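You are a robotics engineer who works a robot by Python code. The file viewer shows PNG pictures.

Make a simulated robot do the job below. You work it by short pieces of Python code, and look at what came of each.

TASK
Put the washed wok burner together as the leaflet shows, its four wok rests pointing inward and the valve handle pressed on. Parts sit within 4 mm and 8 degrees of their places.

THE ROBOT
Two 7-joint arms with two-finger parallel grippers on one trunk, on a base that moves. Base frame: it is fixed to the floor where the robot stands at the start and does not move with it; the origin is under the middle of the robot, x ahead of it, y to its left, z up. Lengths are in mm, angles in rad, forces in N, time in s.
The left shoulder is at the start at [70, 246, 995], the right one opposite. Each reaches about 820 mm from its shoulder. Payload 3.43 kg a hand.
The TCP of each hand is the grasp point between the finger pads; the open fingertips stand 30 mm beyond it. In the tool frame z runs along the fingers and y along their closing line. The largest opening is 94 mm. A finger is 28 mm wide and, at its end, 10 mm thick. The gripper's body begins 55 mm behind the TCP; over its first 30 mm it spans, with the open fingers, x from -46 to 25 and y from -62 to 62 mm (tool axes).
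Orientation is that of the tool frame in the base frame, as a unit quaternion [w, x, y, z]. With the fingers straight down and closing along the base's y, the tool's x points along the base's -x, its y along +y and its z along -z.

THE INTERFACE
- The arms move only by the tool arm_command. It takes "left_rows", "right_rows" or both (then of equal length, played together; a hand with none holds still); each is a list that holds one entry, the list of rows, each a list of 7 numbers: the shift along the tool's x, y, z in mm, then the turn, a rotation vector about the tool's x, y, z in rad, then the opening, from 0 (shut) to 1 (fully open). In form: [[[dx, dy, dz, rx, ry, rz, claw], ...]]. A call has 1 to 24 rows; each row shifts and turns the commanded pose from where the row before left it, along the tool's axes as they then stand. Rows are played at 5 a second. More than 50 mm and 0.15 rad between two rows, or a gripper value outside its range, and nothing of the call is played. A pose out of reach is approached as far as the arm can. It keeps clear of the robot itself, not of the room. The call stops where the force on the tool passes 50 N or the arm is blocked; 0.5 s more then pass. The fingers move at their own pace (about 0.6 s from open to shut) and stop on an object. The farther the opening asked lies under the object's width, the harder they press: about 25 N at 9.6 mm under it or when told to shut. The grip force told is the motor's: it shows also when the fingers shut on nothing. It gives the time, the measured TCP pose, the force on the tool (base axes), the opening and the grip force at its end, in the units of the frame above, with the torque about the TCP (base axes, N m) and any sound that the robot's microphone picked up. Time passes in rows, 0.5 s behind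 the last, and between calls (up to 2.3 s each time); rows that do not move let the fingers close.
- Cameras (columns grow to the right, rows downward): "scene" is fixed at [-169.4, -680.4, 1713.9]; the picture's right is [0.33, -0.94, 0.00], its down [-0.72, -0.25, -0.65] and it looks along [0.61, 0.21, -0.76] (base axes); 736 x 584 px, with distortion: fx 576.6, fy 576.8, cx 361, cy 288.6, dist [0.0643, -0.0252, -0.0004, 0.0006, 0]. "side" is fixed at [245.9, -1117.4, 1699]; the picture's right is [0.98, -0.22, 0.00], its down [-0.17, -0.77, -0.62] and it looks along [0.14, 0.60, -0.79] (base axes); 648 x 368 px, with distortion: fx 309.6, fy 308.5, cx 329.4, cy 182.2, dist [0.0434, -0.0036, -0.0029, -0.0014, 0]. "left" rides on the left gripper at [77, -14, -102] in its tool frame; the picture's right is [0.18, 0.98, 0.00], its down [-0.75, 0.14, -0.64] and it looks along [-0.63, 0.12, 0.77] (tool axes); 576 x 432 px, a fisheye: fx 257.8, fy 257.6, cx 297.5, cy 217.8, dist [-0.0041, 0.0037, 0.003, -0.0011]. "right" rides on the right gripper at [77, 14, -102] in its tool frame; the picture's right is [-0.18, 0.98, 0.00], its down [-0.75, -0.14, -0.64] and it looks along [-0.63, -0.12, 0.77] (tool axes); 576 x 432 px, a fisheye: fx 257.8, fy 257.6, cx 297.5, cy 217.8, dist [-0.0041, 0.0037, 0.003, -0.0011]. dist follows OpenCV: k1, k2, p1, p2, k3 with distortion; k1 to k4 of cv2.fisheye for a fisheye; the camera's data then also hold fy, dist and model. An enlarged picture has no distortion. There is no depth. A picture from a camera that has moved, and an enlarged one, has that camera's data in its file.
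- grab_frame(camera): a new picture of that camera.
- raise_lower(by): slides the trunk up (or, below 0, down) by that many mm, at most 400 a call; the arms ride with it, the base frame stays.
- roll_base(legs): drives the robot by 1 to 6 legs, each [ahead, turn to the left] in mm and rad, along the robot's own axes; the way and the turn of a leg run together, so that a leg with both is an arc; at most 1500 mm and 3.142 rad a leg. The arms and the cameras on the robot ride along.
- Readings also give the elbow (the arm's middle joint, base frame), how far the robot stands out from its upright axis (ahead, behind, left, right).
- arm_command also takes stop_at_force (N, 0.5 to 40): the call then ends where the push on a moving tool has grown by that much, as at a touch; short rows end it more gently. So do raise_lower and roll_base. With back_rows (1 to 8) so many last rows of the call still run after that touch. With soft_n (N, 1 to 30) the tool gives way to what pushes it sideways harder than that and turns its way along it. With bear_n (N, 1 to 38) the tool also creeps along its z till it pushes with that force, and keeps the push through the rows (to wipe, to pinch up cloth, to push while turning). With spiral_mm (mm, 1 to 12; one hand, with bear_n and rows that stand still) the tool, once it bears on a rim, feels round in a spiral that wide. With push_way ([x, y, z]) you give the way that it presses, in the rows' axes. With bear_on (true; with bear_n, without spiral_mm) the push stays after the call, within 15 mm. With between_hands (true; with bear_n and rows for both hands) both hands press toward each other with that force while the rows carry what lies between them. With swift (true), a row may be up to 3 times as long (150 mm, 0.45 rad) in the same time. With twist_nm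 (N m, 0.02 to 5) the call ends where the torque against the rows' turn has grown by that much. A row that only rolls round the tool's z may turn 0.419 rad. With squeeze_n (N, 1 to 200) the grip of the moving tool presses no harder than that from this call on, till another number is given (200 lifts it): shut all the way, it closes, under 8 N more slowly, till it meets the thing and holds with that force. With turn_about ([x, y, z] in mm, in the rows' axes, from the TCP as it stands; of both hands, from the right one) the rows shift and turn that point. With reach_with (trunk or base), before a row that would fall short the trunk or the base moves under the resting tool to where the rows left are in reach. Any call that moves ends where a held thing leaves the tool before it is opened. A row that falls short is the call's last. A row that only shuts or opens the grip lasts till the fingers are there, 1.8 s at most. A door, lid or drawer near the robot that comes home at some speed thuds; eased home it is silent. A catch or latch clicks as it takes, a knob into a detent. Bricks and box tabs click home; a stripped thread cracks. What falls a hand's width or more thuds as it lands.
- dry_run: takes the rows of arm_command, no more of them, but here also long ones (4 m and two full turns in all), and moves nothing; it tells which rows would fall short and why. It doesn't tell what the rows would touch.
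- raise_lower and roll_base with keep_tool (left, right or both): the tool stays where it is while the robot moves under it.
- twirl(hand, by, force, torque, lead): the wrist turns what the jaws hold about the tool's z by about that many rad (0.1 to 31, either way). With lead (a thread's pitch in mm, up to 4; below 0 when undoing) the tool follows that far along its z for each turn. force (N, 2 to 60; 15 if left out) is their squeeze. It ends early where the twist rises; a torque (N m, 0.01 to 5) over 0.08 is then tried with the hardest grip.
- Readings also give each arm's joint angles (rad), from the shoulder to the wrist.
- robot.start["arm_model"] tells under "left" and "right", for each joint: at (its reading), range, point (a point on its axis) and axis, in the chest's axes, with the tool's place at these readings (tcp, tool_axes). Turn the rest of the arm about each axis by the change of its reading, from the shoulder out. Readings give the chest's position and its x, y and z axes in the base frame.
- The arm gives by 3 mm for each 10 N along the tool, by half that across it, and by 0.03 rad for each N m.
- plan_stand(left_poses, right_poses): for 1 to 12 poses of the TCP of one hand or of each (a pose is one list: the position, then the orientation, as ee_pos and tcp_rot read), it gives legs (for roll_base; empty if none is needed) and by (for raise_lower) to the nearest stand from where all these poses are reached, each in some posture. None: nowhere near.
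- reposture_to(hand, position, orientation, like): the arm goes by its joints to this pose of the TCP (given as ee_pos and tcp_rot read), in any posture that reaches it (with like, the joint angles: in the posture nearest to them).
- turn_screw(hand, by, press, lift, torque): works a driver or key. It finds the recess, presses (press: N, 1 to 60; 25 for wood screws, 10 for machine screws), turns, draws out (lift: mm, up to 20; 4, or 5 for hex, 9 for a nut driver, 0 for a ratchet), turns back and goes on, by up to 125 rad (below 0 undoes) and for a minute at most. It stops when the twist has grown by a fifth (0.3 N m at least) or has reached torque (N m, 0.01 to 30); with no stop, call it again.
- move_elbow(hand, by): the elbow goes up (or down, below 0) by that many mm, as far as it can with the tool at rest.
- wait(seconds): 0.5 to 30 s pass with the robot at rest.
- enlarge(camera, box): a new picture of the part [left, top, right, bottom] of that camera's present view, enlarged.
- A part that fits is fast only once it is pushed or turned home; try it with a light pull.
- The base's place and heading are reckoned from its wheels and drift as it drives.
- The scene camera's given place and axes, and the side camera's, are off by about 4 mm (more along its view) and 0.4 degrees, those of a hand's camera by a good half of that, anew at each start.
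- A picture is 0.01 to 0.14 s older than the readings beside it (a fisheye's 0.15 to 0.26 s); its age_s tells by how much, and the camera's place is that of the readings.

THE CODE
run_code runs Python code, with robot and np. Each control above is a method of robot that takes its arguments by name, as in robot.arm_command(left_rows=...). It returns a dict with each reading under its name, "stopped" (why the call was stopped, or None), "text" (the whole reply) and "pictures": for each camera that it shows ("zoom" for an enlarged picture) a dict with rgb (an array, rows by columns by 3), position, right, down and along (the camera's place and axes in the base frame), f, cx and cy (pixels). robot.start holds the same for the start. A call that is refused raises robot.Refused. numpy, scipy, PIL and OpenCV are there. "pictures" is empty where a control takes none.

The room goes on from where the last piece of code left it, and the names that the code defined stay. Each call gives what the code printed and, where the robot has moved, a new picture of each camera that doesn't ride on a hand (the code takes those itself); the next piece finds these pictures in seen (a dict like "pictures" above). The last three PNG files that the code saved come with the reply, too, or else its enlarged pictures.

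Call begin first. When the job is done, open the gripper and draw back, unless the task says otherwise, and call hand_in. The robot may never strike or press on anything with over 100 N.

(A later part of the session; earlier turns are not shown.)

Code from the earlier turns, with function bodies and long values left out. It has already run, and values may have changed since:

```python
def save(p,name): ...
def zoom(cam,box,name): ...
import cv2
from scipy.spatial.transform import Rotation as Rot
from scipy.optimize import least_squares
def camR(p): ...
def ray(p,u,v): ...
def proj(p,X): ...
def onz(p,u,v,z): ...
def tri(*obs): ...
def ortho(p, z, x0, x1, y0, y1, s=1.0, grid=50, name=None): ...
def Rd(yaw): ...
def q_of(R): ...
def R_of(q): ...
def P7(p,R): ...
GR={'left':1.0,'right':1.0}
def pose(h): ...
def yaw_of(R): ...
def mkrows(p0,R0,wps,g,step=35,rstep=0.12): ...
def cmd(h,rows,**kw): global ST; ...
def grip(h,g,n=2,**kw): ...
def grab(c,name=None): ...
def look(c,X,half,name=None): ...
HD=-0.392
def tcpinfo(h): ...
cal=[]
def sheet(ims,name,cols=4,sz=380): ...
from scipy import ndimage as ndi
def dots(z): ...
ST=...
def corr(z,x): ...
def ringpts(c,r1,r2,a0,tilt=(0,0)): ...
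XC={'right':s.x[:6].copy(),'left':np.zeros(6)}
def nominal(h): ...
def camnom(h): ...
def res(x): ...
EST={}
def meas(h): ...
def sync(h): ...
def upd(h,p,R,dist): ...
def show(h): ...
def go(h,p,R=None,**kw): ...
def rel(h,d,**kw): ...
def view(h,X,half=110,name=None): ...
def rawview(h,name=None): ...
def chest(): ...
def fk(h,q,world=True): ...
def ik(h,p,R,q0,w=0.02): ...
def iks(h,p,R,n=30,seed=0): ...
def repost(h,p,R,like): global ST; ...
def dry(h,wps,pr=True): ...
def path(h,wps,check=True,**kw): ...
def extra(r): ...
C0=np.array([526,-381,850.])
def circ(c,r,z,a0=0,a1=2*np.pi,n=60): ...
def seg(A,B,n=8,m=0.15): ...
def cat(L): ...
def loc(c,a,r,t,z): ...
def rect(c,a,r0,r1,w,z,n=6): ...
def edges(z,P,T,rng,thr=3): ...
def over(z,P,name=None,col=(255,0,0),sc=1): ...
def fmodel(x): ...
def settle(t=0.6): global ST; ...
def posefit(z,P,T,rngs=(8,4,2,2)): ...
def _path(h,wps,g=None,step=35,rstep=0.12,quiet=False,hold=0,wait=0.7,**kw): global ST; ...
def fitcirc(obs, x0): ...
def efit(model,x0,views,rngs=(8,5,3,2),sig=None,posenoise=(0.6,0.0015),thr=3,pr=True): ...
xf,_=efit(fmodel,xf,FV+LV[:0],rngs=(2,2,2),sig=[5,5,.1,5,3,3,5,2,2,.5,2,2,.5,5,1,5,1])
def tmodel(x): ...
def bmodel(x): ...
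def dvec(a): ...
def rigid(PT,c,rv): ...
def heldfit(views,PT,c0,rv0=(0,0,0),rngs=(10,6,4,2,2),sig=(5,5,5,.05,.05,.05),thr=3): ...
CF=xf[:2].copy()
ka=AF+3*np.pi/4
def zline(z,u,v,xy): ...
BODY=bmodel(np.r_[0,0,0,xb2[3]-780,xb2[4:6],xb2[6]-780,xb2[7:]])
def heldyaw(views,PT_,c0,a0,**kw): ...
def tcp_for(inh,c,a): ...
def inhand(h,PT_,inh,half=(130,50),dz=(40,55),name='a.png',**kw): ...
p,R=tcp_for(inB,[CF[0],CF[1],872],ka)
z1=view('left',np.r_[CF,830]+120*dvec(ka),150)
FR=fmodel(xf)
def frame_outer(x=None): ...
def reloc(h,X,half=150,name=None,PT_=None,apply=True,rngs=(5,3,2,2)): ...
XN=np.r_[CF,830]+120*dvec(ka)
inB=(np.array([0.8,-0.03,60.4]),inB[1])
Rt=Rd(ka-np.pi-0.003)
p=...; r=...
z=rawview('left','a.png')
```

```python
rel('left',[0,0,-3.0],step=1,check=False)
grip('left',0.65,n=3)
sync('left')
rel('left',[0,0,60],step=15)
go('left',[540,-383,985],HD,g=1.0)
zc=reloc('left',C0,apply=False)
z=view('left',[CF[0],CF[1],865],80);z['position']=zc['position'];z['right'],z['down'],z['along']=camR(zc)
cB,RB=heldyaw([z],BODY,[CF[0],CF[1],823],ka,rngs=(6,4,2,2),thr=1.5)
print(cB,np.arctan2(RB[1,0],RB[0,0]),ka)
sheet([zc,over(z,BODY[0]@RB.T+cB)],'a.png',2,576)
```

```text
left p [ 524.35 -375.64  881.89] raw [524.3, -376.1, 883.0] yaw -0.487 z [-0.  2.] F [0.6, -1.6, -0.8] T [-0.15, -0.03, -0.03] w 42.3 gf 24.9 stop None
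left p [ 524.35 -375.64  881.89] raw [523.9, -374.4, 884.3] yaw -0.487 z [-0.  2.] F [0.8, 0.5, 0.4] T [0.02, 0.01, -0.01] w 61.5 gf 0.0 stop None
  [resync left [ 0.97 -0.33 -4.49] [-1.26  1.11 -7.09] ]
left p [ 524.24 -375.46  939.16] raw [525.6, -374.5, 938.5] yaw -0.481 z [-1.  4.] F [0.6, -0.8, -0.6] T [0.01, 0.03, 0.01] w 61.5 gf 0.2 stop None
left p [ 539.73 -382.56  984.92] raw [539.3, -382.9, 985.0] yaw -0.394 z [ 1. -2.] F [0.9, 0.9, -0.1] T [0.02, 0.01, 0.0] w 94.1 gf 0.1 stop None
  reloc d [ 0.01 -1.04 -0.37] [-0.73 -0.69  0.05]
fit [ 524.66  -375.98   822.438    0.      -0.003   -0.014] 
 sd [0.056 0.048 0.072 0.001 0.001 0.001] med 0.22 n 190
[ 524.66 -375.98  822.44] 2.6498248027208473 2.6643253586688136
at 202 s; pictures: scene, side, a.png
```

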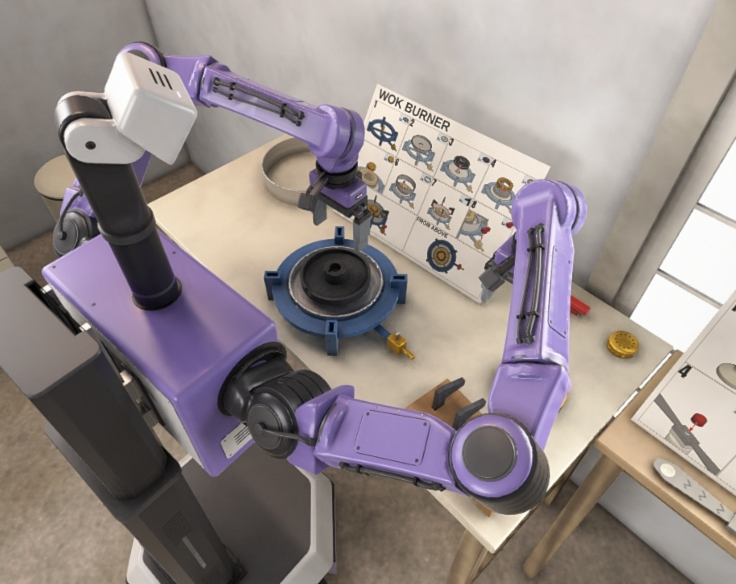

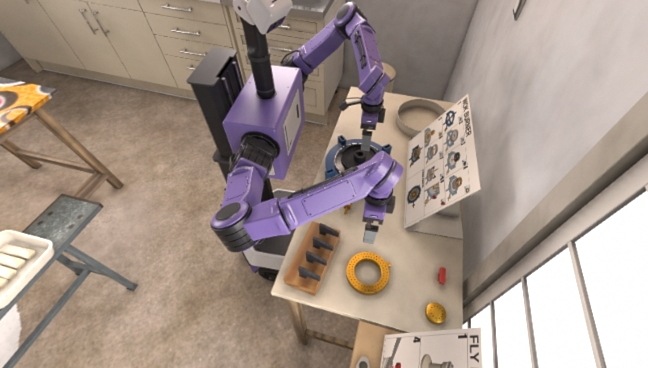

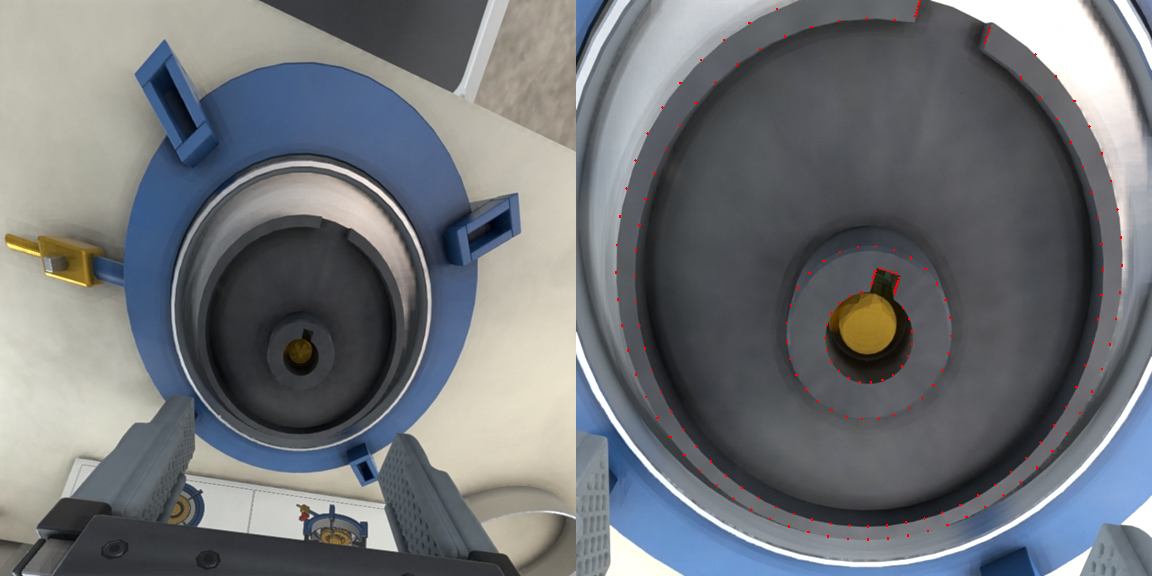

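```python
aN=float(np.arctan2(RB[1,0],RB[0,0]));CB=cB.copy()
go('left',[680,-60,1000],HD)
RV=[]
for z in cal:
    z=dict(z);z['cx']-=0.3;z['cy']-=0.3;RV.append(corr(z,XC['right']))
def rmodel(x):
    c=x[:2];a=x[2]
    L=[circ(c,x[4],x[3],a+0.25,a+2*np.pi-0.2,n=60),circ(c,x[5],x[3],n=40)]
    for sg in(-1,1): L.append(seg(loc(c,a,x[4]+1,sg*x[8],x[6]),loc(c,a,x[7],sg*x[8],x[6]),6))
    L.append(seg(loc(c,a,x[7],-x[8],x[6]),loc(c,a,x[7],x[8],x[6]),6))
    return cat(L)
sc=576/380
print(tri((RV[1],(700-380)*sc,120*sc),(RV[2],(946-760)*sc,63*sc),(RV[5],(446-380)*sc,(552-380)*sc)))
xr,RVc=efit(rmodel,[441.3,-783.6,0.095,803.4,64,40,797,76,7],RV,rngs=(10,6,4,2,2))
sheet([over(z,np.r_[rmodel(xr)[0],circ(xr,xr[5],780)[0]]) for z in RVc[:6]],'a.png',3,576)
```

```text
[resync left [ 2.59 -1.28  2.45] [ 2.86 -2.75  2.59] ]
left p [ 682.59  -61.28 1002.45] raw [683.5, -61.8, 1002.3] yaw -0.395 z [ 1. -4.] F [0.5, -0.4, -1.5] T [0.02, 0.01, 0.01] w 94.1 gf 0.0 stop None
(array([ 521.88, -770.98,  759.49]), [4.4, 6.0, 2.1])
fit [ 440.997 -783.985    0.141  802.497   64.228   41.066  796.542   76.112    9.739] 
 sd [0.278 0.276 0.001 1.142 0.255 0.164 1.206 0.317 0.064] med 0.22 n 805
at 207 s; pictures: scene, side, a.png
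```

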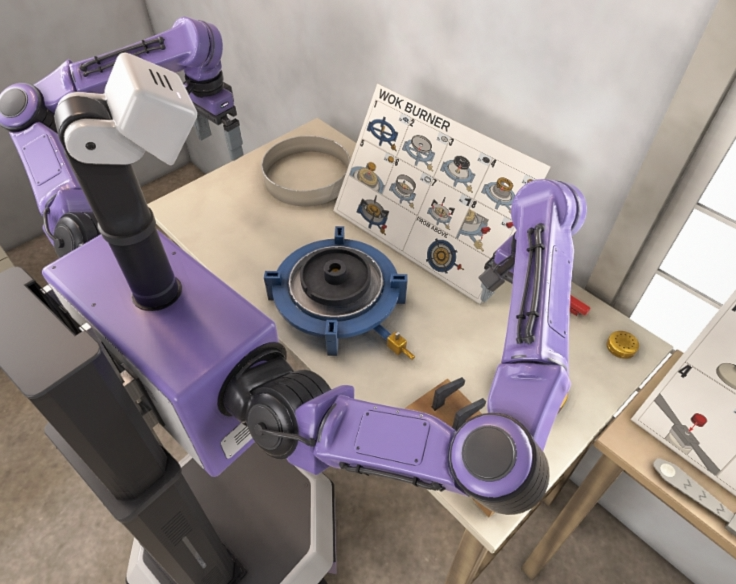

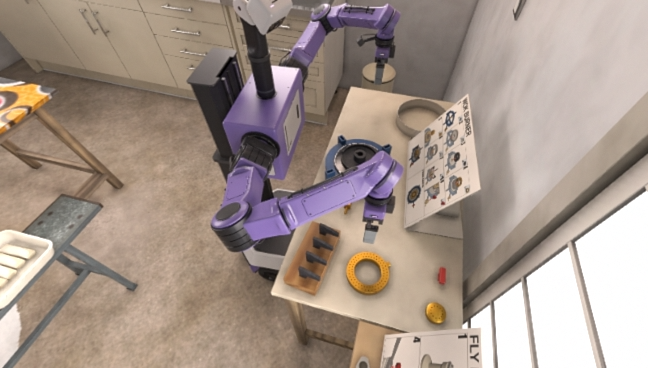

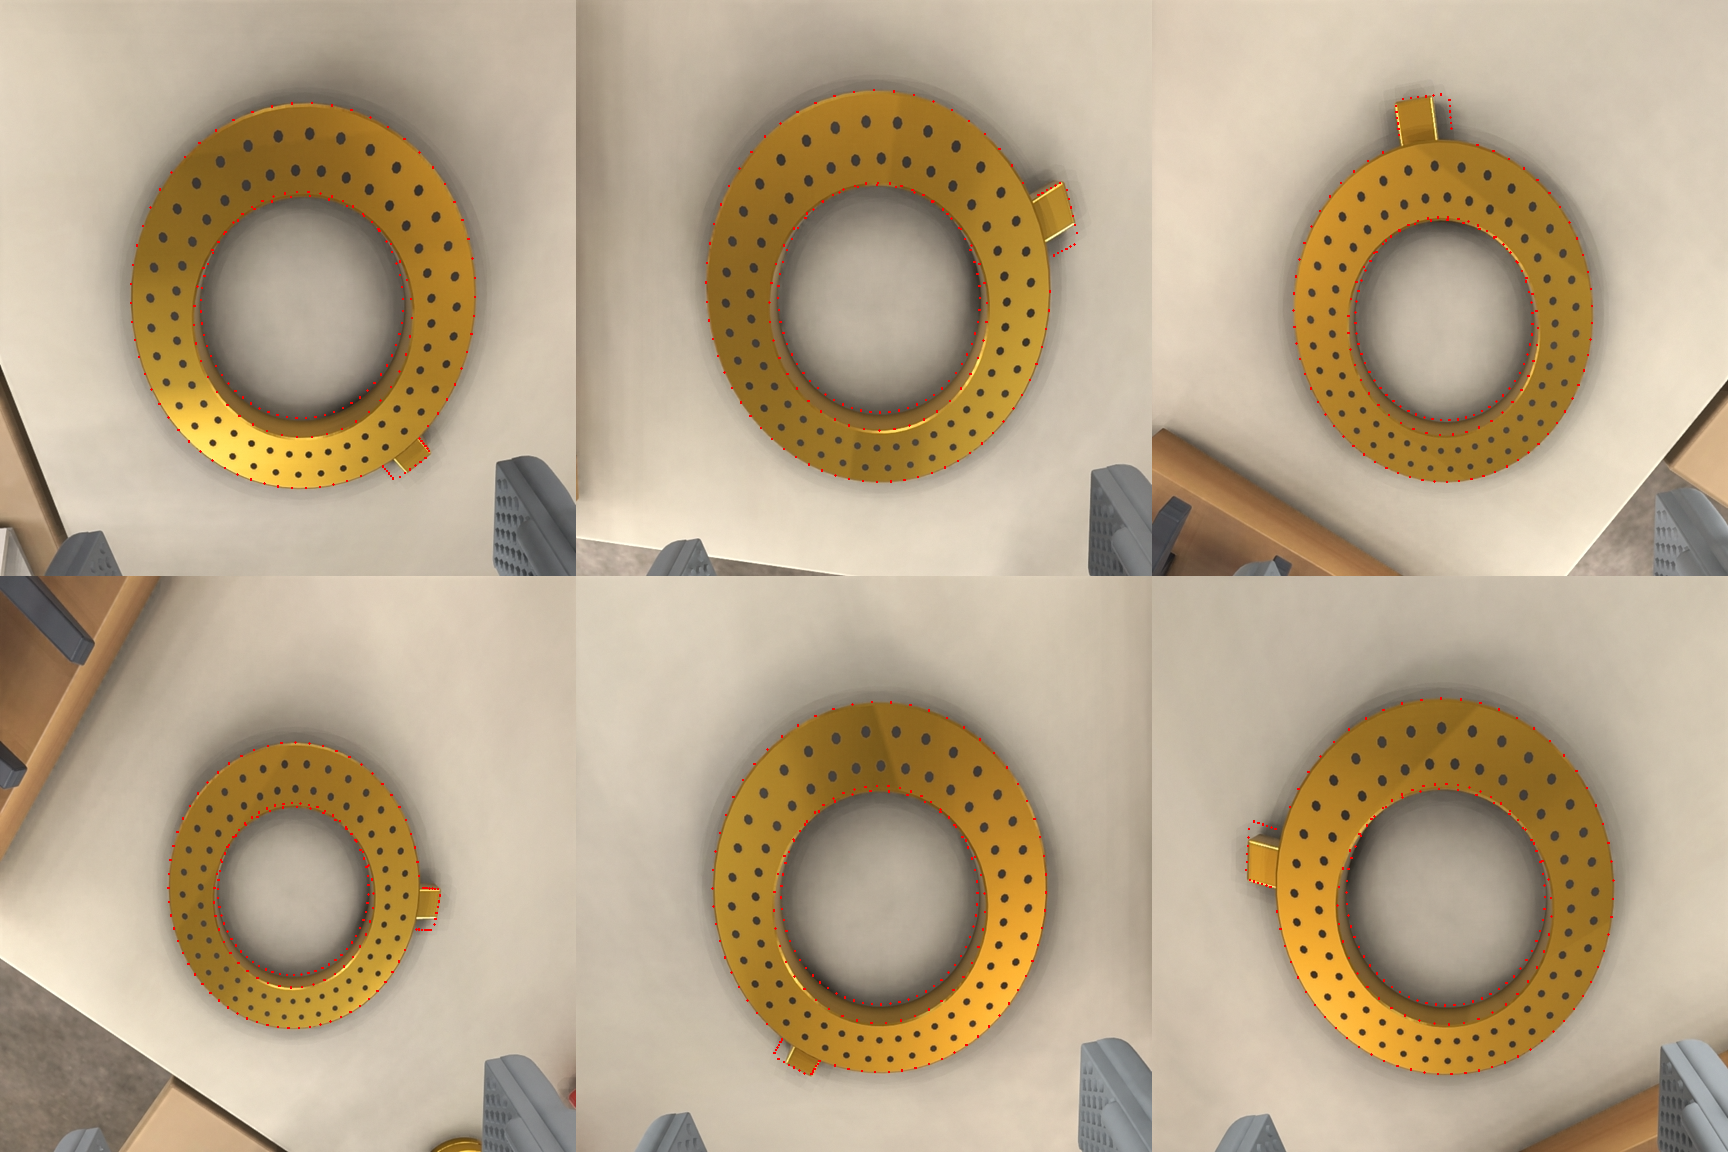

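```python
xr,RVc=efit(rmodel,[441,-784,0.182,802.5,64.2,41,796.5,76,6.8],RV,rngs=(3,2,2))
aL=xr[2];yR=float(aL-np.pi)
gR=np.r_[xr[:2],0]+51.3*dvec(aL+np.pi/2)
print(dry('right',[(gR+[0,0,950],-1.7),(gR+[0,0,900],yR),(gR+[0,0,822],yR)]))
path('right',[(gR+[0,0,960],-1.7),(gR+[0,0,930],yR)],g=0.5,rstep=0.14)
go('right',gR+[0,0,860],yR,step=20)
print(ST['right_joint angles'])
z=view('right',np.r_[xr[:2],802],140)
x2,_=efit(rmodel,xr,[z],rngs=(6,4,2,2),sig=[3,3,.03,2,.1,.1,1,.3,.1],posenoise=(0.01,0.00002))
over(z,rmodel(x2)[0],'a.png')
```

```text
fit [ 441.006 -783.976    0.183  802.29    64.294   41.098  796.856   76.107    6.854] 
 sd [0.278 0.276 0.001 1.142 0.255 0.163 1.194 0.313 0.046] med 0.18 n 809
right hand would fall short: row 5, 6, 7 (row 5: joint 1, 7 at its end (1 is at the shoulder); short by 7.0 mm and 0.175 rad; another posture of the arm reaches the last pose; with reach_with the robot looks for a place from which the rows are in reach)
right hand would fall short: row 5, 6, 7 (row 5: joint 1, 7 at its end (1 is at the shoulder); short by 7.0 mm and 0.175 rad; another posture of the arm reaches the last pose; with reach_with the robot looks for a place from which the rows are in reach)
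Traceback (most recent call last):
  File "code48", line 6, in <module>
    path('right',[(gR+[0,0,960],-1.7),(gR+[0,0,930],yR)],g=0.5,rstep=0.14)
    ~~~~^^^^^^^^^^^^^^^^^^^^^^^^^^^^^^^^^^^^^^^^^^^^^^^^^^^^^^^^^^^^^^^^^^
  File "code22", line 12, in path
    if 'every row is in reach' not in t: raise RuntimeError(t)
                                         ^^^^^^^^^^^^^^^^^^^^^
RuntimeError: right hand would fall short: row 5, 6 (row 5: joint 1, 7 at its end (1 is at the shoulder); short by 5.0 mm and 0.209 rad; another posture of the arm reaches the last pose; with reach_with the robot looks for a place from which the rows are in reach)
at 207 s; pictures: scene, side
```

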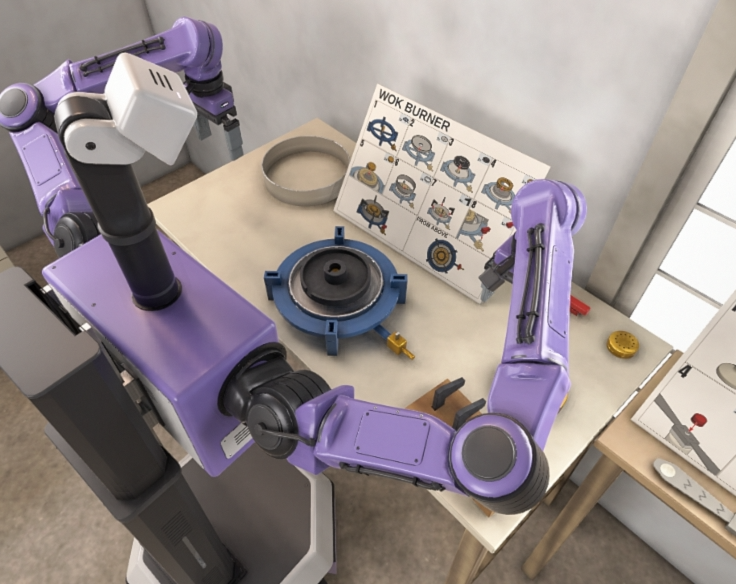

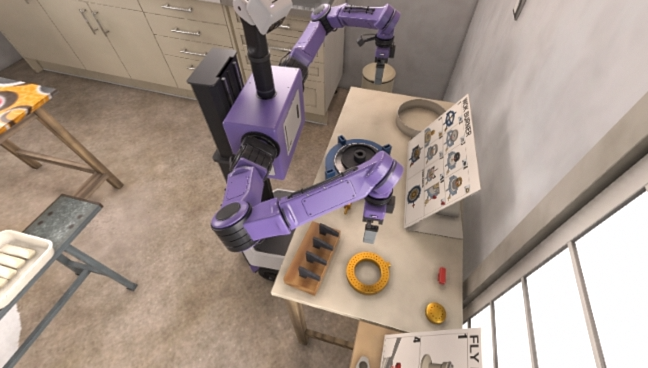

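```python
ph=aL-0.53;yR=float(ph-np.pi/2)
gR=np.r_[xr[:2],0]+51.5*dvec(ph)
path('right',[(gR+[0,0,930],yR)],g=0.5,rstep=0.14)
go('right',gR+[0,0,860],yR,step=20)
print(ST['right_joint angles'])
z=view('right',np.r_[xr[:2],802],140)
x2,_=efit(rmodel,xr,[z],rngs=(6,4,2,2),sig=[3,3,.03,2,.1,.1,1,.3,.1],posenoise=(0.01,0.00002))
over(z,rmodel(x2)[0],'a.png')
```

```text
right p [ 489.21 -801.03  929.98] raw [489.2, -800.0, 930.2] yaw -1.919 z [-0. -1.] F [-0.7, 0.5, 0.1] T [0.02, 0.0, -0.01] w 47.2 gf 0.1 stop None
right p [ 489.19 -800.95  859.79] raw [489.4, -800.4, 859.7] yaw -1.919 z [ 0. -0.] F [0.4, -0.4, -0.7] T [-0.01, -0.01, 0.01] w 47.2 gf 0.0 stop None
[2.447, 1.089, 0.579, 1.59, -0.698, -1.677, 2.313]
fit [ 440.319 -783.756    0.178  801.954   64.283   41.083  796.254   76.226    6.724] 
 sd [0.127 0.081 0.003 0.23  0.083 0.066 0.912 0.179 0.075] med 0.18 n 107
at 212 s; pictures: scene, side, a.png
```

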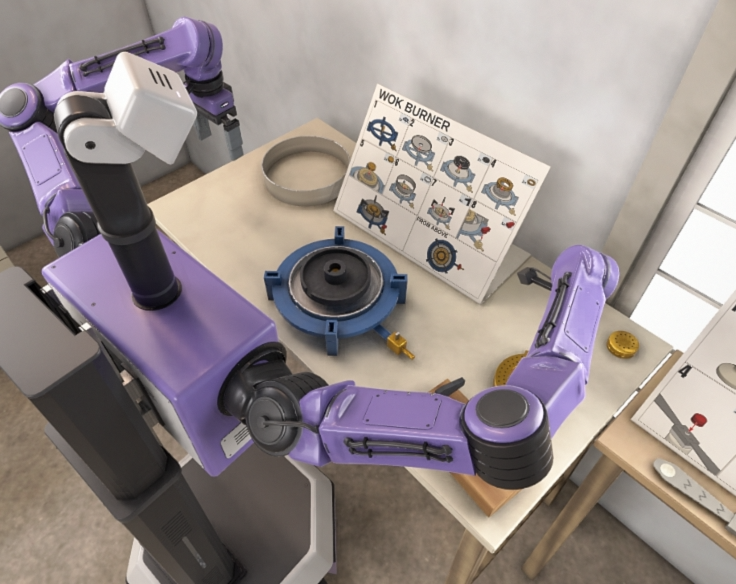

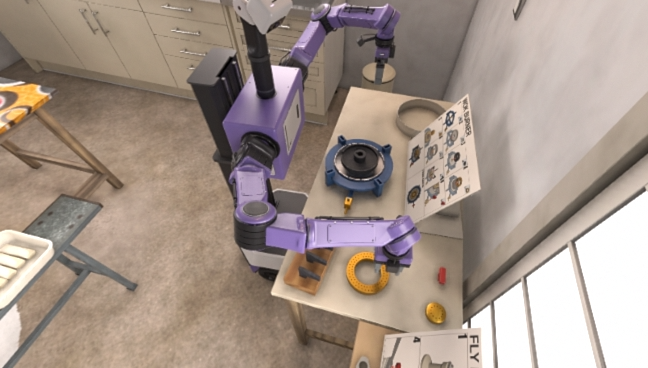

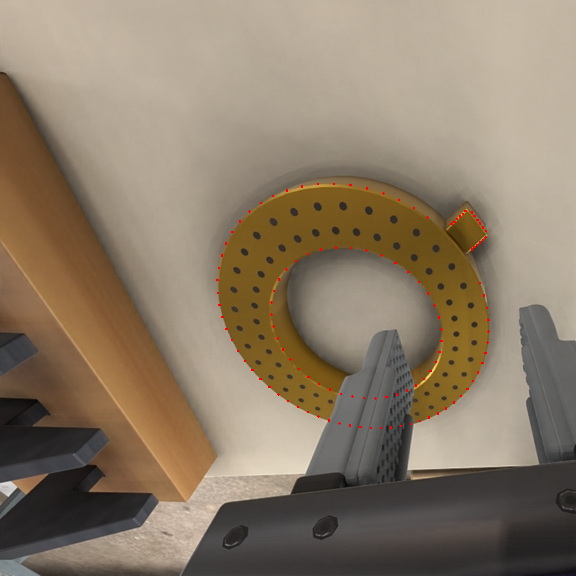

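```python
gR=np.r_[0.5*(x2[:2]+xr[:2]),0]+51.3*dvec(ph)
go('right',gR+[0,0,818],yR,step=8,stop_at_force=4,g=0.45)
go('right',gR+[0,0,804],yR,step=1.2,stop_at_force=3)
ztab=EST['right']['p'][2]-30;print('table',ztab)
go('right',gR+[0,0,820.5],yR,step=4)
grip('right',0.0,n=4);settle();show('right')
rel('right',[0,0,10],step=2.5)
settle(1);show('right')
z=rawview('right','a.png')
```

```text
right p [ 488.82 -801.48  818.28] raw [489.0, -800.1, 817.7] yaw -1.918 z [-0. -0.] F [-0.7, -0.2, 0.5] T [-0.02, -0.01, -0.01] w 42.1 gf 0.1 stop None
  >> stopped in row 10 (right hand): the force on the tool changed by as much as was asked; the commanded pose now lies on the row's line, as far along as the tool got
right p [ 489.2  -801.48  809.5 ] raw [489.1, -801.3, 809.5] yaw -1.920 z [-1. -2.] F [-0.8, -1.2, 0.5] T [0.02, 0.01, -0.01] w 42.1 gf 0.8 stop stopped in row 10 (right hand): the force on the tool changed by as much as was asked; the commanded pose now lies on the row's line, as far along as the tool got
table 779.4975756600436
right p [ 489.05 -802.19  820.56] raw [488.7, -801.9, 820.8] yaw -1.915 z [ 0. -1.] F [0.9, 0.2, -0.8] T [-0.01, -0.01, -0.02] w 42.1 gf 0.0 stop None
right p [ 489.05 -802.19  820.56] raw [489.1, -801.5, 820.8] yaw -1.915 z [ 0. -1.] F [-0.1, 0.0, 1.3] T [0.08, 0.01, -0.11] w 25.1 gf 24.7 stop None
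right p [ 489.05 -802.19  820.56] raw [489.1, -801.5, 820.8] yaw -1.915 z [ 0. -1.] F [0.6, 0.3, 0.4] T [0.02, -0.07, -0.13] w 25.1 gf 25.3 stop None
right p [ 489.5  -802.08  830.72] raw [490.3, -801.6, 831.8] yaw -1.913 z [1. 0.] F [0.0, -0.5, -6.8] T [-0.12, -0.29, -0.01] w 25.1 gf 25.1 stop None
right p [ 489.5  -802.08  830.72] raw [490.3, -801.6, 831.7] yaw -1.913 z [1. 0.] F [-0.4, 0.9, -6.2] T [-0.11, -0.28, 0.0] w 25.1 gf 24.8 stop None
at 226 s; pictures: scene, side, a.png
```

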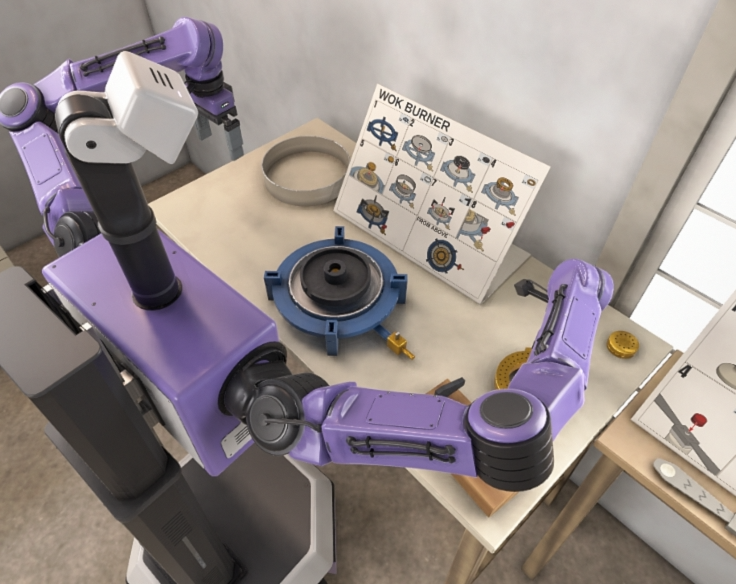

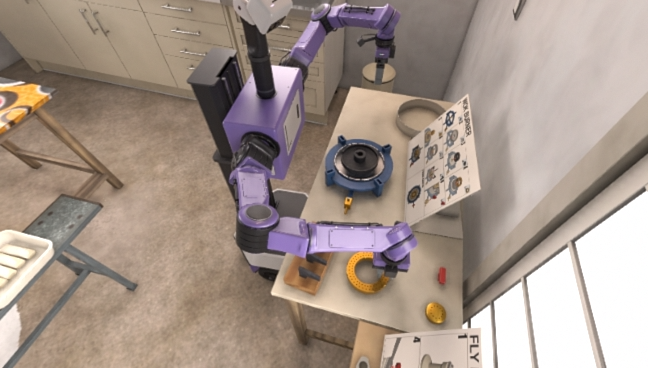

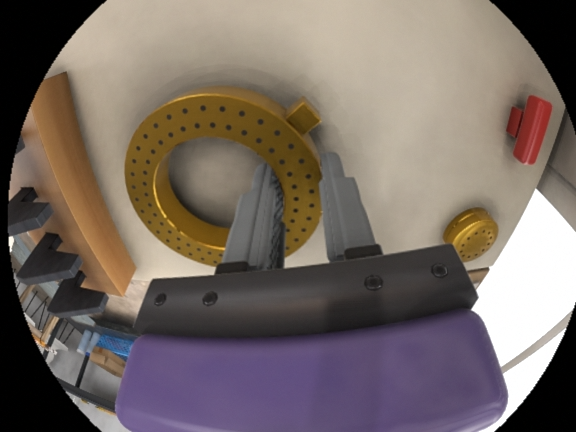

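```python
RH=22.7
DOT=ringpts(np.array([0,0,RH]),48.22,57.26,np.radians(-5))
RING=rmodel(np.r_[0,0,0,RH,64.29,41.1,RH-5.5,76.1,6.85])
def dots2(z):
    im=z['rgb'].astype(np.float32);r=im[...,0]
    k=cv2.getStructuringElement(cv2.MORPH_ELLIPSE,(25,25))
    y=np.clip(im[...,0]-im[...,2],0,255);yb=cv2.morphologyEx(y,cv2.MORPH_CLOSE,k);bg=cv2.morphologyEx(r,cv2.MORPH_CLOSE,k)
    m=(y<0.5*yb)&(yb>45)&(r<0.8*bg);lab,n=ndi.label(m);out=[]
    for i in range(1,n+1):
        yy,xx=np.nonzero(lab==i)
        if 8<len(xx)<400: out.append((xx.mean(),yy.mean()))
    return np.array(out)
def ringfit(z,c0,R0):
    x=heldfit([z],(RING[0]@R0.T,RING[1]@R0.T),c0,rngs=(12,8,4,2))
    R0=Rot.from_rotvec(x[3:]).as_matrix()@R0;x[3:]=0
    d=dots2(z)
    for tol in (8,4,1.5):
        uv=proj(z,DOT@(Rot.from_rotvec(x[3:]).as_matrix()@R0).T+x[:3]);D=np.linalg.norm(d[:,None]-uv[None],axis=2);j=D.argmin(1);k=D.min(1)<tol
        s=least_squares(lambda x:(proj(z,DOT[j[k]]@(Rot.from_rotvec(x[3:]).as_matrix()@R0).T+x[:3])-d[k]).ravel(),x,loss='soft_l1',f_scale=0.5,x_scale='jac');x=s.x
    R=Rot.from_rotvec(x[3:]).as_matrix()@R0
    print('ring',x[:3],'lug %.4f'%np.arctan2(R[1,0],R[0,0]),'tilt',R[:2,2]*1000,k.sum(),'rms %.2f'%np.sqrt(np.mean(s.fun**2)))
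    return x[:3],R
rel('right',[0,0,25],step=6)
e=EST['right'];c0=e['p']-51.3*dvec(ph)+[0,0,-41];R0=Rot.from_rotvec([0,0,aL]).as_matrix()
z=view('right',c0+[0,0,22]+10*dvec(ph),115)
cR,RR=ringfit(z,c0,R0)
inR=(e['R'].T@(cR-e['p']),e['R'].T@RR);print(inR[0])
over(z,np.r_[RING[0],DOT]@RR.T+cR,'a.png',sc=1.4)
```

```text
right p [ 489.9  -802.26  855.93] raw [491.7, -801.7, 856.0] yaw -1.913 z [2. 1.] F [-0.4, -0.7, -7.0] T [-0.09, -0.29, 0.01] w 25.1 gf 25.5 stop None
fit [ 441.612 -784.965  814.227   -0.004   -0.006    0.019] 
 sd [0.071 0.041 0.085 0.002 0.001 0.001] med 0.25 n 108
ring [ 441.49 -785.02  815.14] lug 0.2114 tilt [-8.82  3.24] 61 rms 0.11
[ -0.07 -51.43  40.74]
at 228 s; pictures: scene, side, a.png
```

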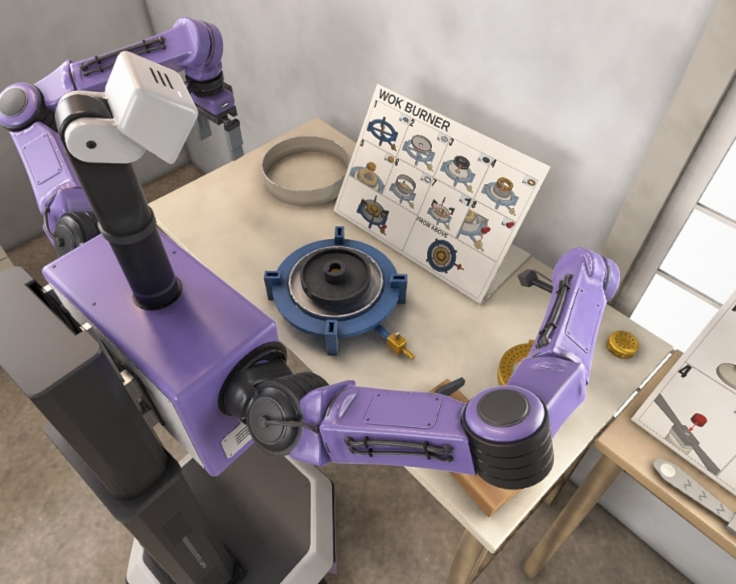

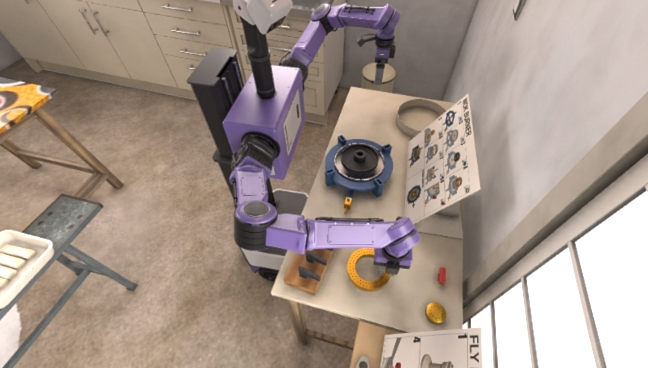

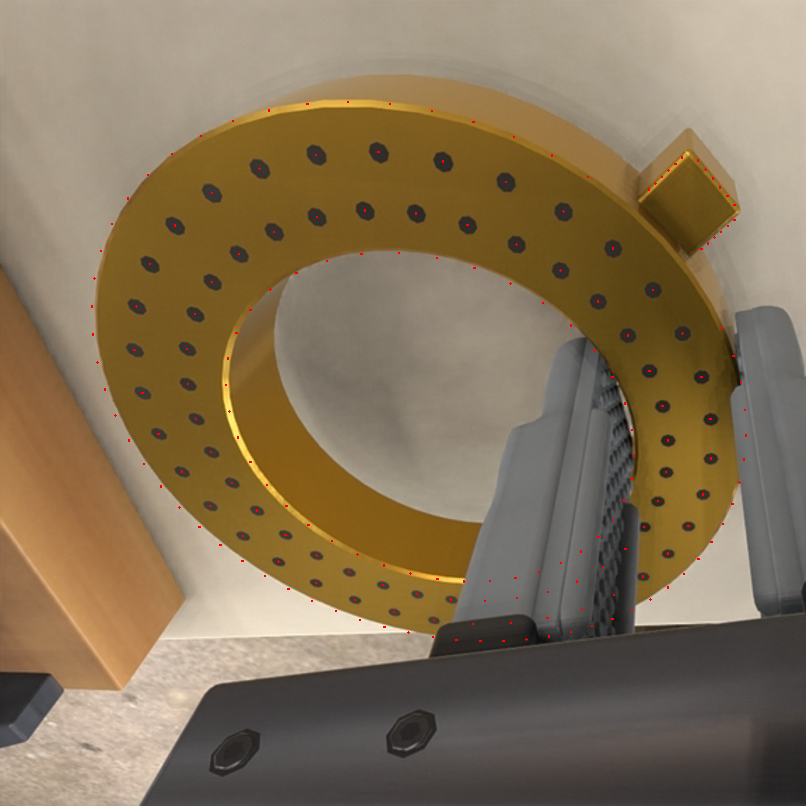

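```python
p,R=tcp_for(inR,[CB[0],CB[1],900],aN)
e=EST['right']
path('right',[(e['p']*[1,1,0]+[0,0,960],None),([480,-600,960],-0.7),(p*[1,1,0]+[0,0,960],R)],step=20,rstep=0.09)
p,R=tcp_for(inR,[CB[0],CB[1],885],aN)
go('right',p,R,step=6)
def ring_now(name=None):
    e=EST['right'];c0=e['p']+e['R']@inR[0];R0=e['R']@inR[1]
    z=view('right',c0+[0,0,22]+10*dvec(aN-0.5),115);c,R=ringfit(z,c0,R0)
    return z,(e['R'].T@(c-e['p']),e['R'].T@R)
z,inR=ring_now();print(inR[0])
zc=reloc('right',np.r_[CF,830]+60*dvec(aN+1),150)
BODYW=BODY[0]@RB.T+CB
over(zc,np.r_[BODYW,frame_outer()[0]],'a.png',sc=1.5)
```

```text
right p [ 498.93 -330.74  961.21] raw [499.1, -329.8, 961.6] yaw 0.526 z [-1. -5.] F [-0.7, 0.3, -6.0] T [0.26, 0.17, -0.06] w 25.1 gf 25.0 stop None
right p [ 498.12 -331.77  925.12] raw [496.9, -331.7, 926.0] yaw 0.526 z [ 4. -9.] F [-0.2, 0.2, -6.7] T [0.25, 0.13, -0.02] w 25.1 gf 25.3 stop None
fit [ 524.082 -376.488  883.638    0.004   -0.003    0.002] 
 sd [0.069 0.045 0.087 0.002 0.002 0.001] med 0.24 n 107
ring [ 524.21 -376.5   884.54] lug 2.6510 tilt [-1.81 -4.85] 61 rms 0.09
[ -0.13 -51.4   41.06]
  reloc d [-0.81 -0.83  0.02] [-0.66 -0.9  -0.35]
at 241 s; pictures: scene, side, a.png
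```

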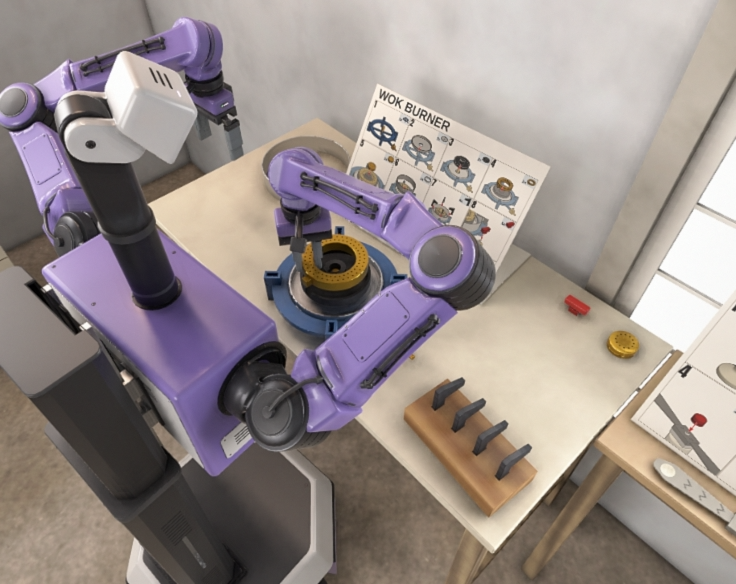

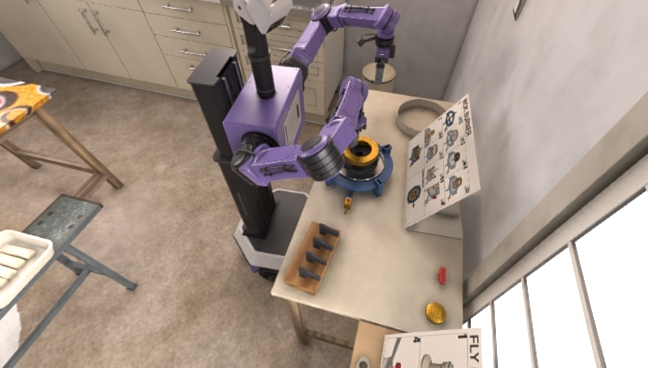

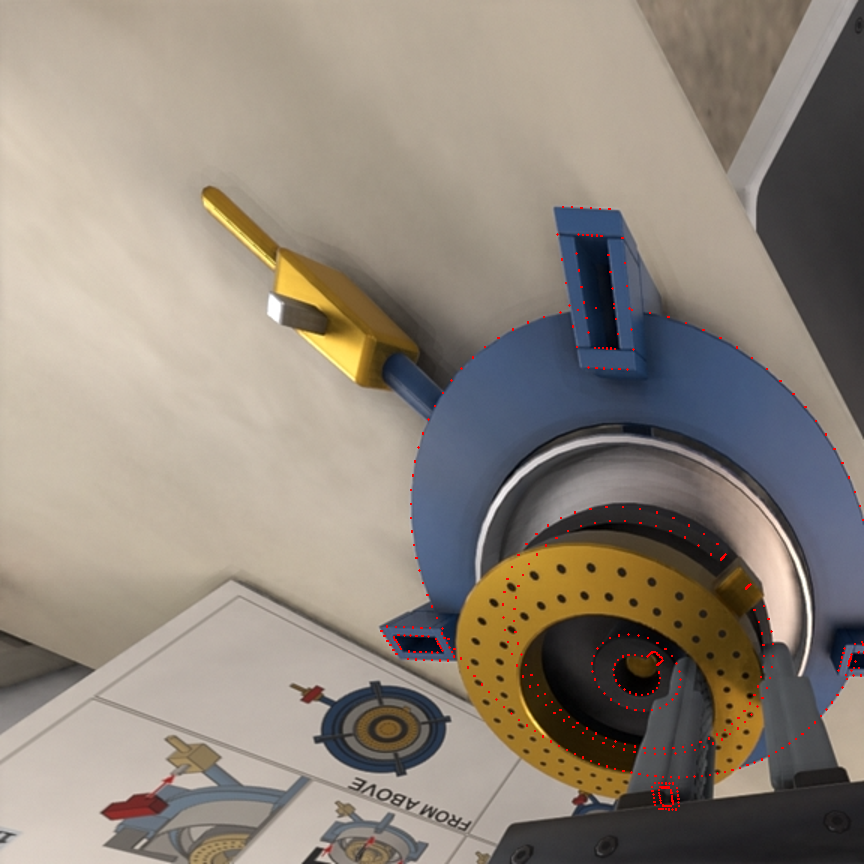

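```python
p,R=tcp_for(inR,[CB[0],CB[1],866],aN)
go('right',p,R,step=3,stop_at_force=4)
zc=reloc('right',np.r_[CF,830]+60*dvec(aN+1),150)
z,inR=ring_now()
# body in the same picture
BV_=cat([circ([0,0],70.1,38.8,0.2,2.0,n=40),circ([0,0],21.9,54.7,0.5,4.2,n=24),circ([0,0],11.65,54.7,0.45,5.9,n=24),seg(loc([0,0],0,65.5,8.5,38.8),loc([0,0],0,70,8.5,38.8),6)])
xx=heldfit([z],(BV_[0]@RB.T,BV_[1]@RB.T),CB,rngs=(5,3,2),sig=(2,2,.7,.002,.002,.02),thr=1.5)
I=over(z,np.r_[BODY[0]@(Rot.from_rotvec(xx[3:]).as_matrix()@RB).T+xx[:3]],'a.png',sc=1.5)
z2=view('right',CB+[0,0,42]+68*dvec(aN),40,'b.png')
```

```text
right p [ 498.81 -330.81  906.4 ] raw [499.3, -330.1, 906.8] yaw 0.526 z [  0. -13.] F [0.0, -0.5, -5.2] T [0.25, 0.13, 0.02] w 25.1 gf 25.1 stop None
  reloc d [ 0.08  0.14 -0.3 ] [0.63 2.01 1.46]
fit [ 524.583 -375.456  864.725   -0.002   -0.002    0.001] 
 sd [0.073 0.048 0.091 0.002 0.002 0.001] med 0.26 n 109
ring [ 524.78 -375.49  865.58] lug 2.6521 tilt [ 3.96 -1.24] 61 rms 0.08
fit [ 524.602 -376.029  823.044   -0.       0.      -0.001] 
 sd [0.102 0.103 0.138 0.002 0.002 0.001] med 0.40 n 88
at 243 s; pictures: scene, side, a.png, b.png
```

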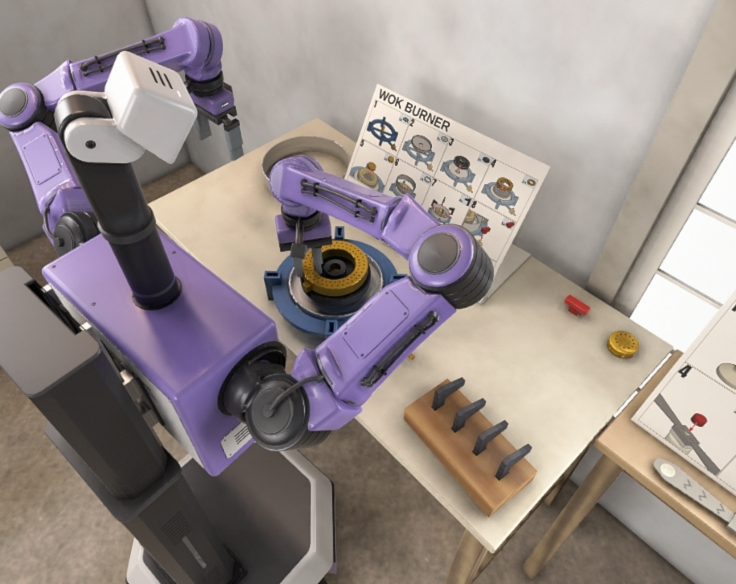

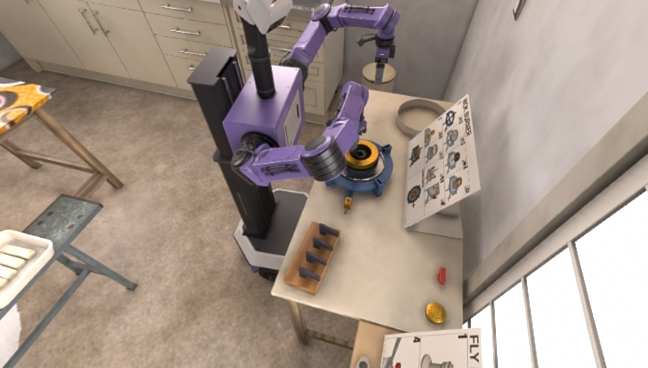

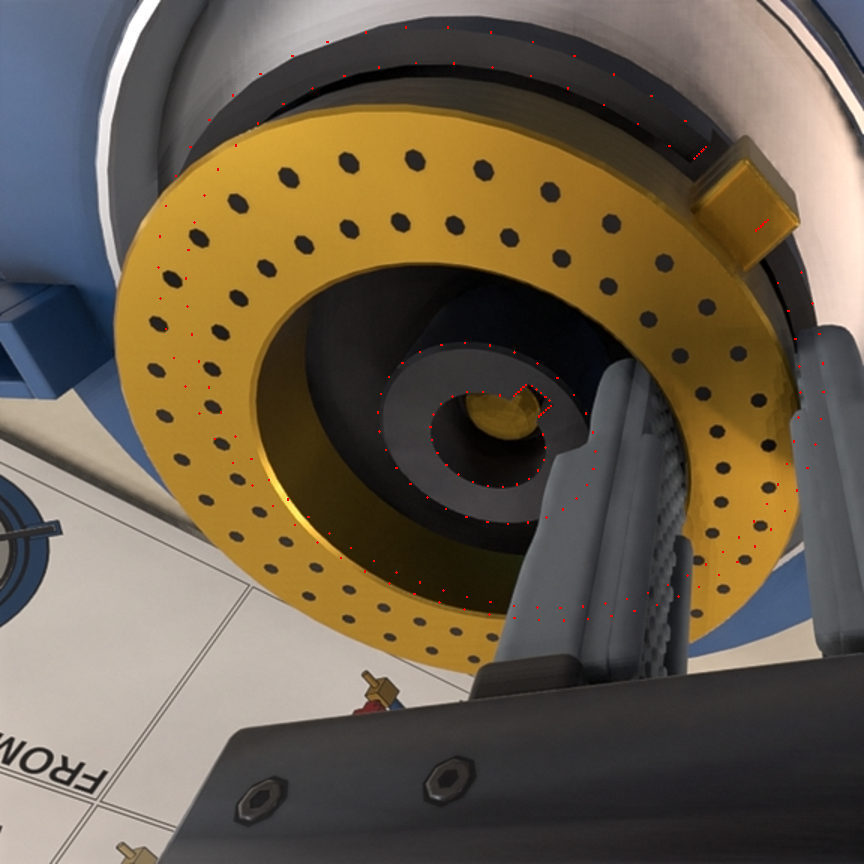

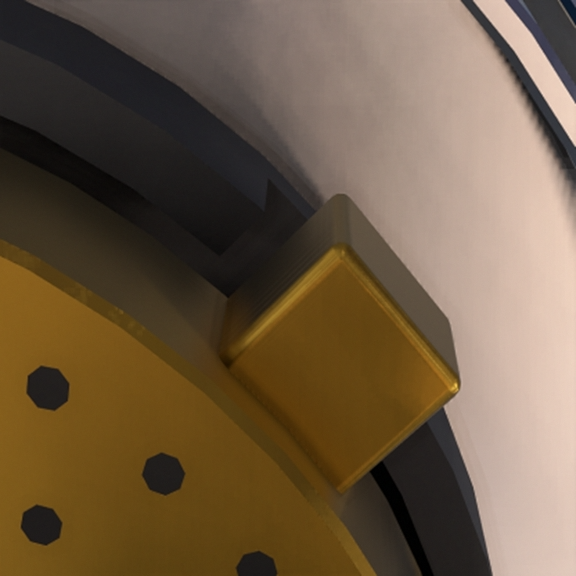

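```python
p,R=tcp_for(inR,[524.55,-376.1,863.5],aN)
go('right',p,R,step=1.5,stop_at_force=4)
p,R=tcp_for(inR,[524.55,-376.1,845],aN)
go('right',p,R,step=1.2,stop_at_force=5)
z,inR2=ring_now();save(z,'a.png')
```

```text
right p [ 498.67 -331.04  903.83] raw [499.2, -330.3, 904.1] yaw 0.524 z [  3. -14.] F [1.3, -1.0, -6.1] T [0.26, 0.16, -0.06] w 25.1 gf 24.6 stop None
  >> stopped in row 7 (right hand): the force on the tool changed by as much as was asked; the commanded pose now lies on the row's line, as far along as the tool got
right p [ 499.21 -330.58  898.99] raw [498.9, -330.0, 898.8] yaw 0.521 z [  6. -16.] F [0.9, 1.0, -6.1] T [0.3, 0.12, 0.13] w 25.1 gf 25.1 stop stopped in row 7 (right hand): the force on the tool changed by as much as was asked; the commanded pose now lies on the row's line, as far along as the tool got
fit [ 524.531 -375.998  858.787   -0.024    0.017    0.001] 
 sd [0.078 0.054 0.098 0.002 0.002 0.001] med 0.26 n 108
ring [ 524.81 -376.08  859.51] lug 2.6447 tilt [14.65 25.13] 61 rms 0.08
at 248 s; pictures: scene, side, a.png
```

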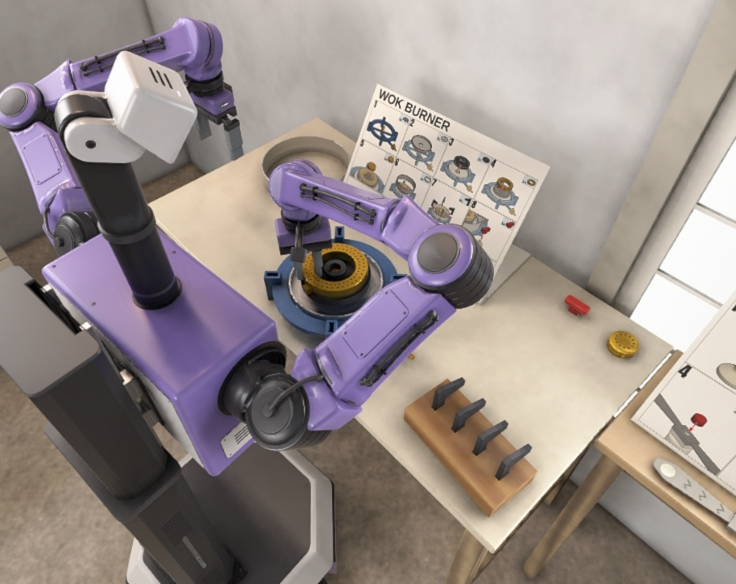

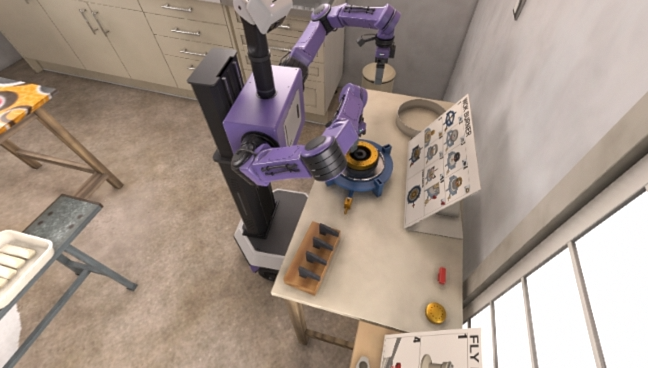

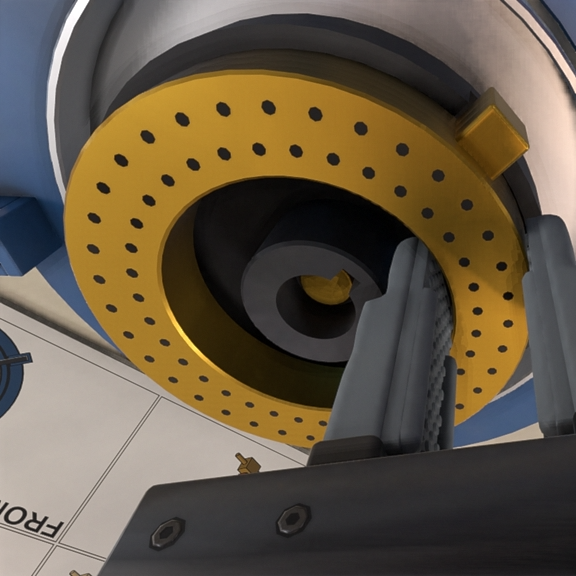

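```python
def wrows(h,ds,**kw):
    """world-frame steps, no turn"""
    R=EST[h]['R'];rows=[[float(v) for v in R.T@np.array(d,float)]+[0,0,0,GR[h]] for d in ds]
    global ST
    r=cmd(h,rows,**kw);ST=robot.wait(seconds=0.7);ST['stopped']=r['stopped'] and 'STOP';sync(h);show(h);return r
wrows('right',[[0,0,1],0.8*dvec(0.7)])
r=wrows('right',[[0,0,-1.0]]*14,stop_at_force=6)
z,inR2=ring_now();save(z,'a.png')
```

```text
right p [ 498.52 -331.09  901.02] raw [498.5, -329.7, 901.5] yaw 0.521 z [  3. -14.] F [-0.9, 0.6, -6.2] T [0.26, 0.18, -0.05] w 25.1 gf 24.9 stop None
  >> stopped in row 13 (right hand): the force on the tool changed by as much as was asked; the commanded pose now lies on the row's line, as far along as the tool got
right p [ 499.58 -329.81  891.4 ] raw [499.1, -329.2, 891.2] yaw 0.523 z [  3. -15.] F [-0.2, -0.7, -5.3] T [0.23, 0.14, -0.01] w 25.1 gf 24.9 stop STOP
fit [ 524.913 -375.215  850.658   -0.021    0.014   -0.002] 
 sd [0.076 0.05  0.092 0.002 0.002 0.001] med 0.27 n 103
ring [ 525.05 -375.19  851.58] lug 2.6453 tilt [17.96 20.05] 61 rms 0.10
at 253 s; pictures: scene, side, a.png
```

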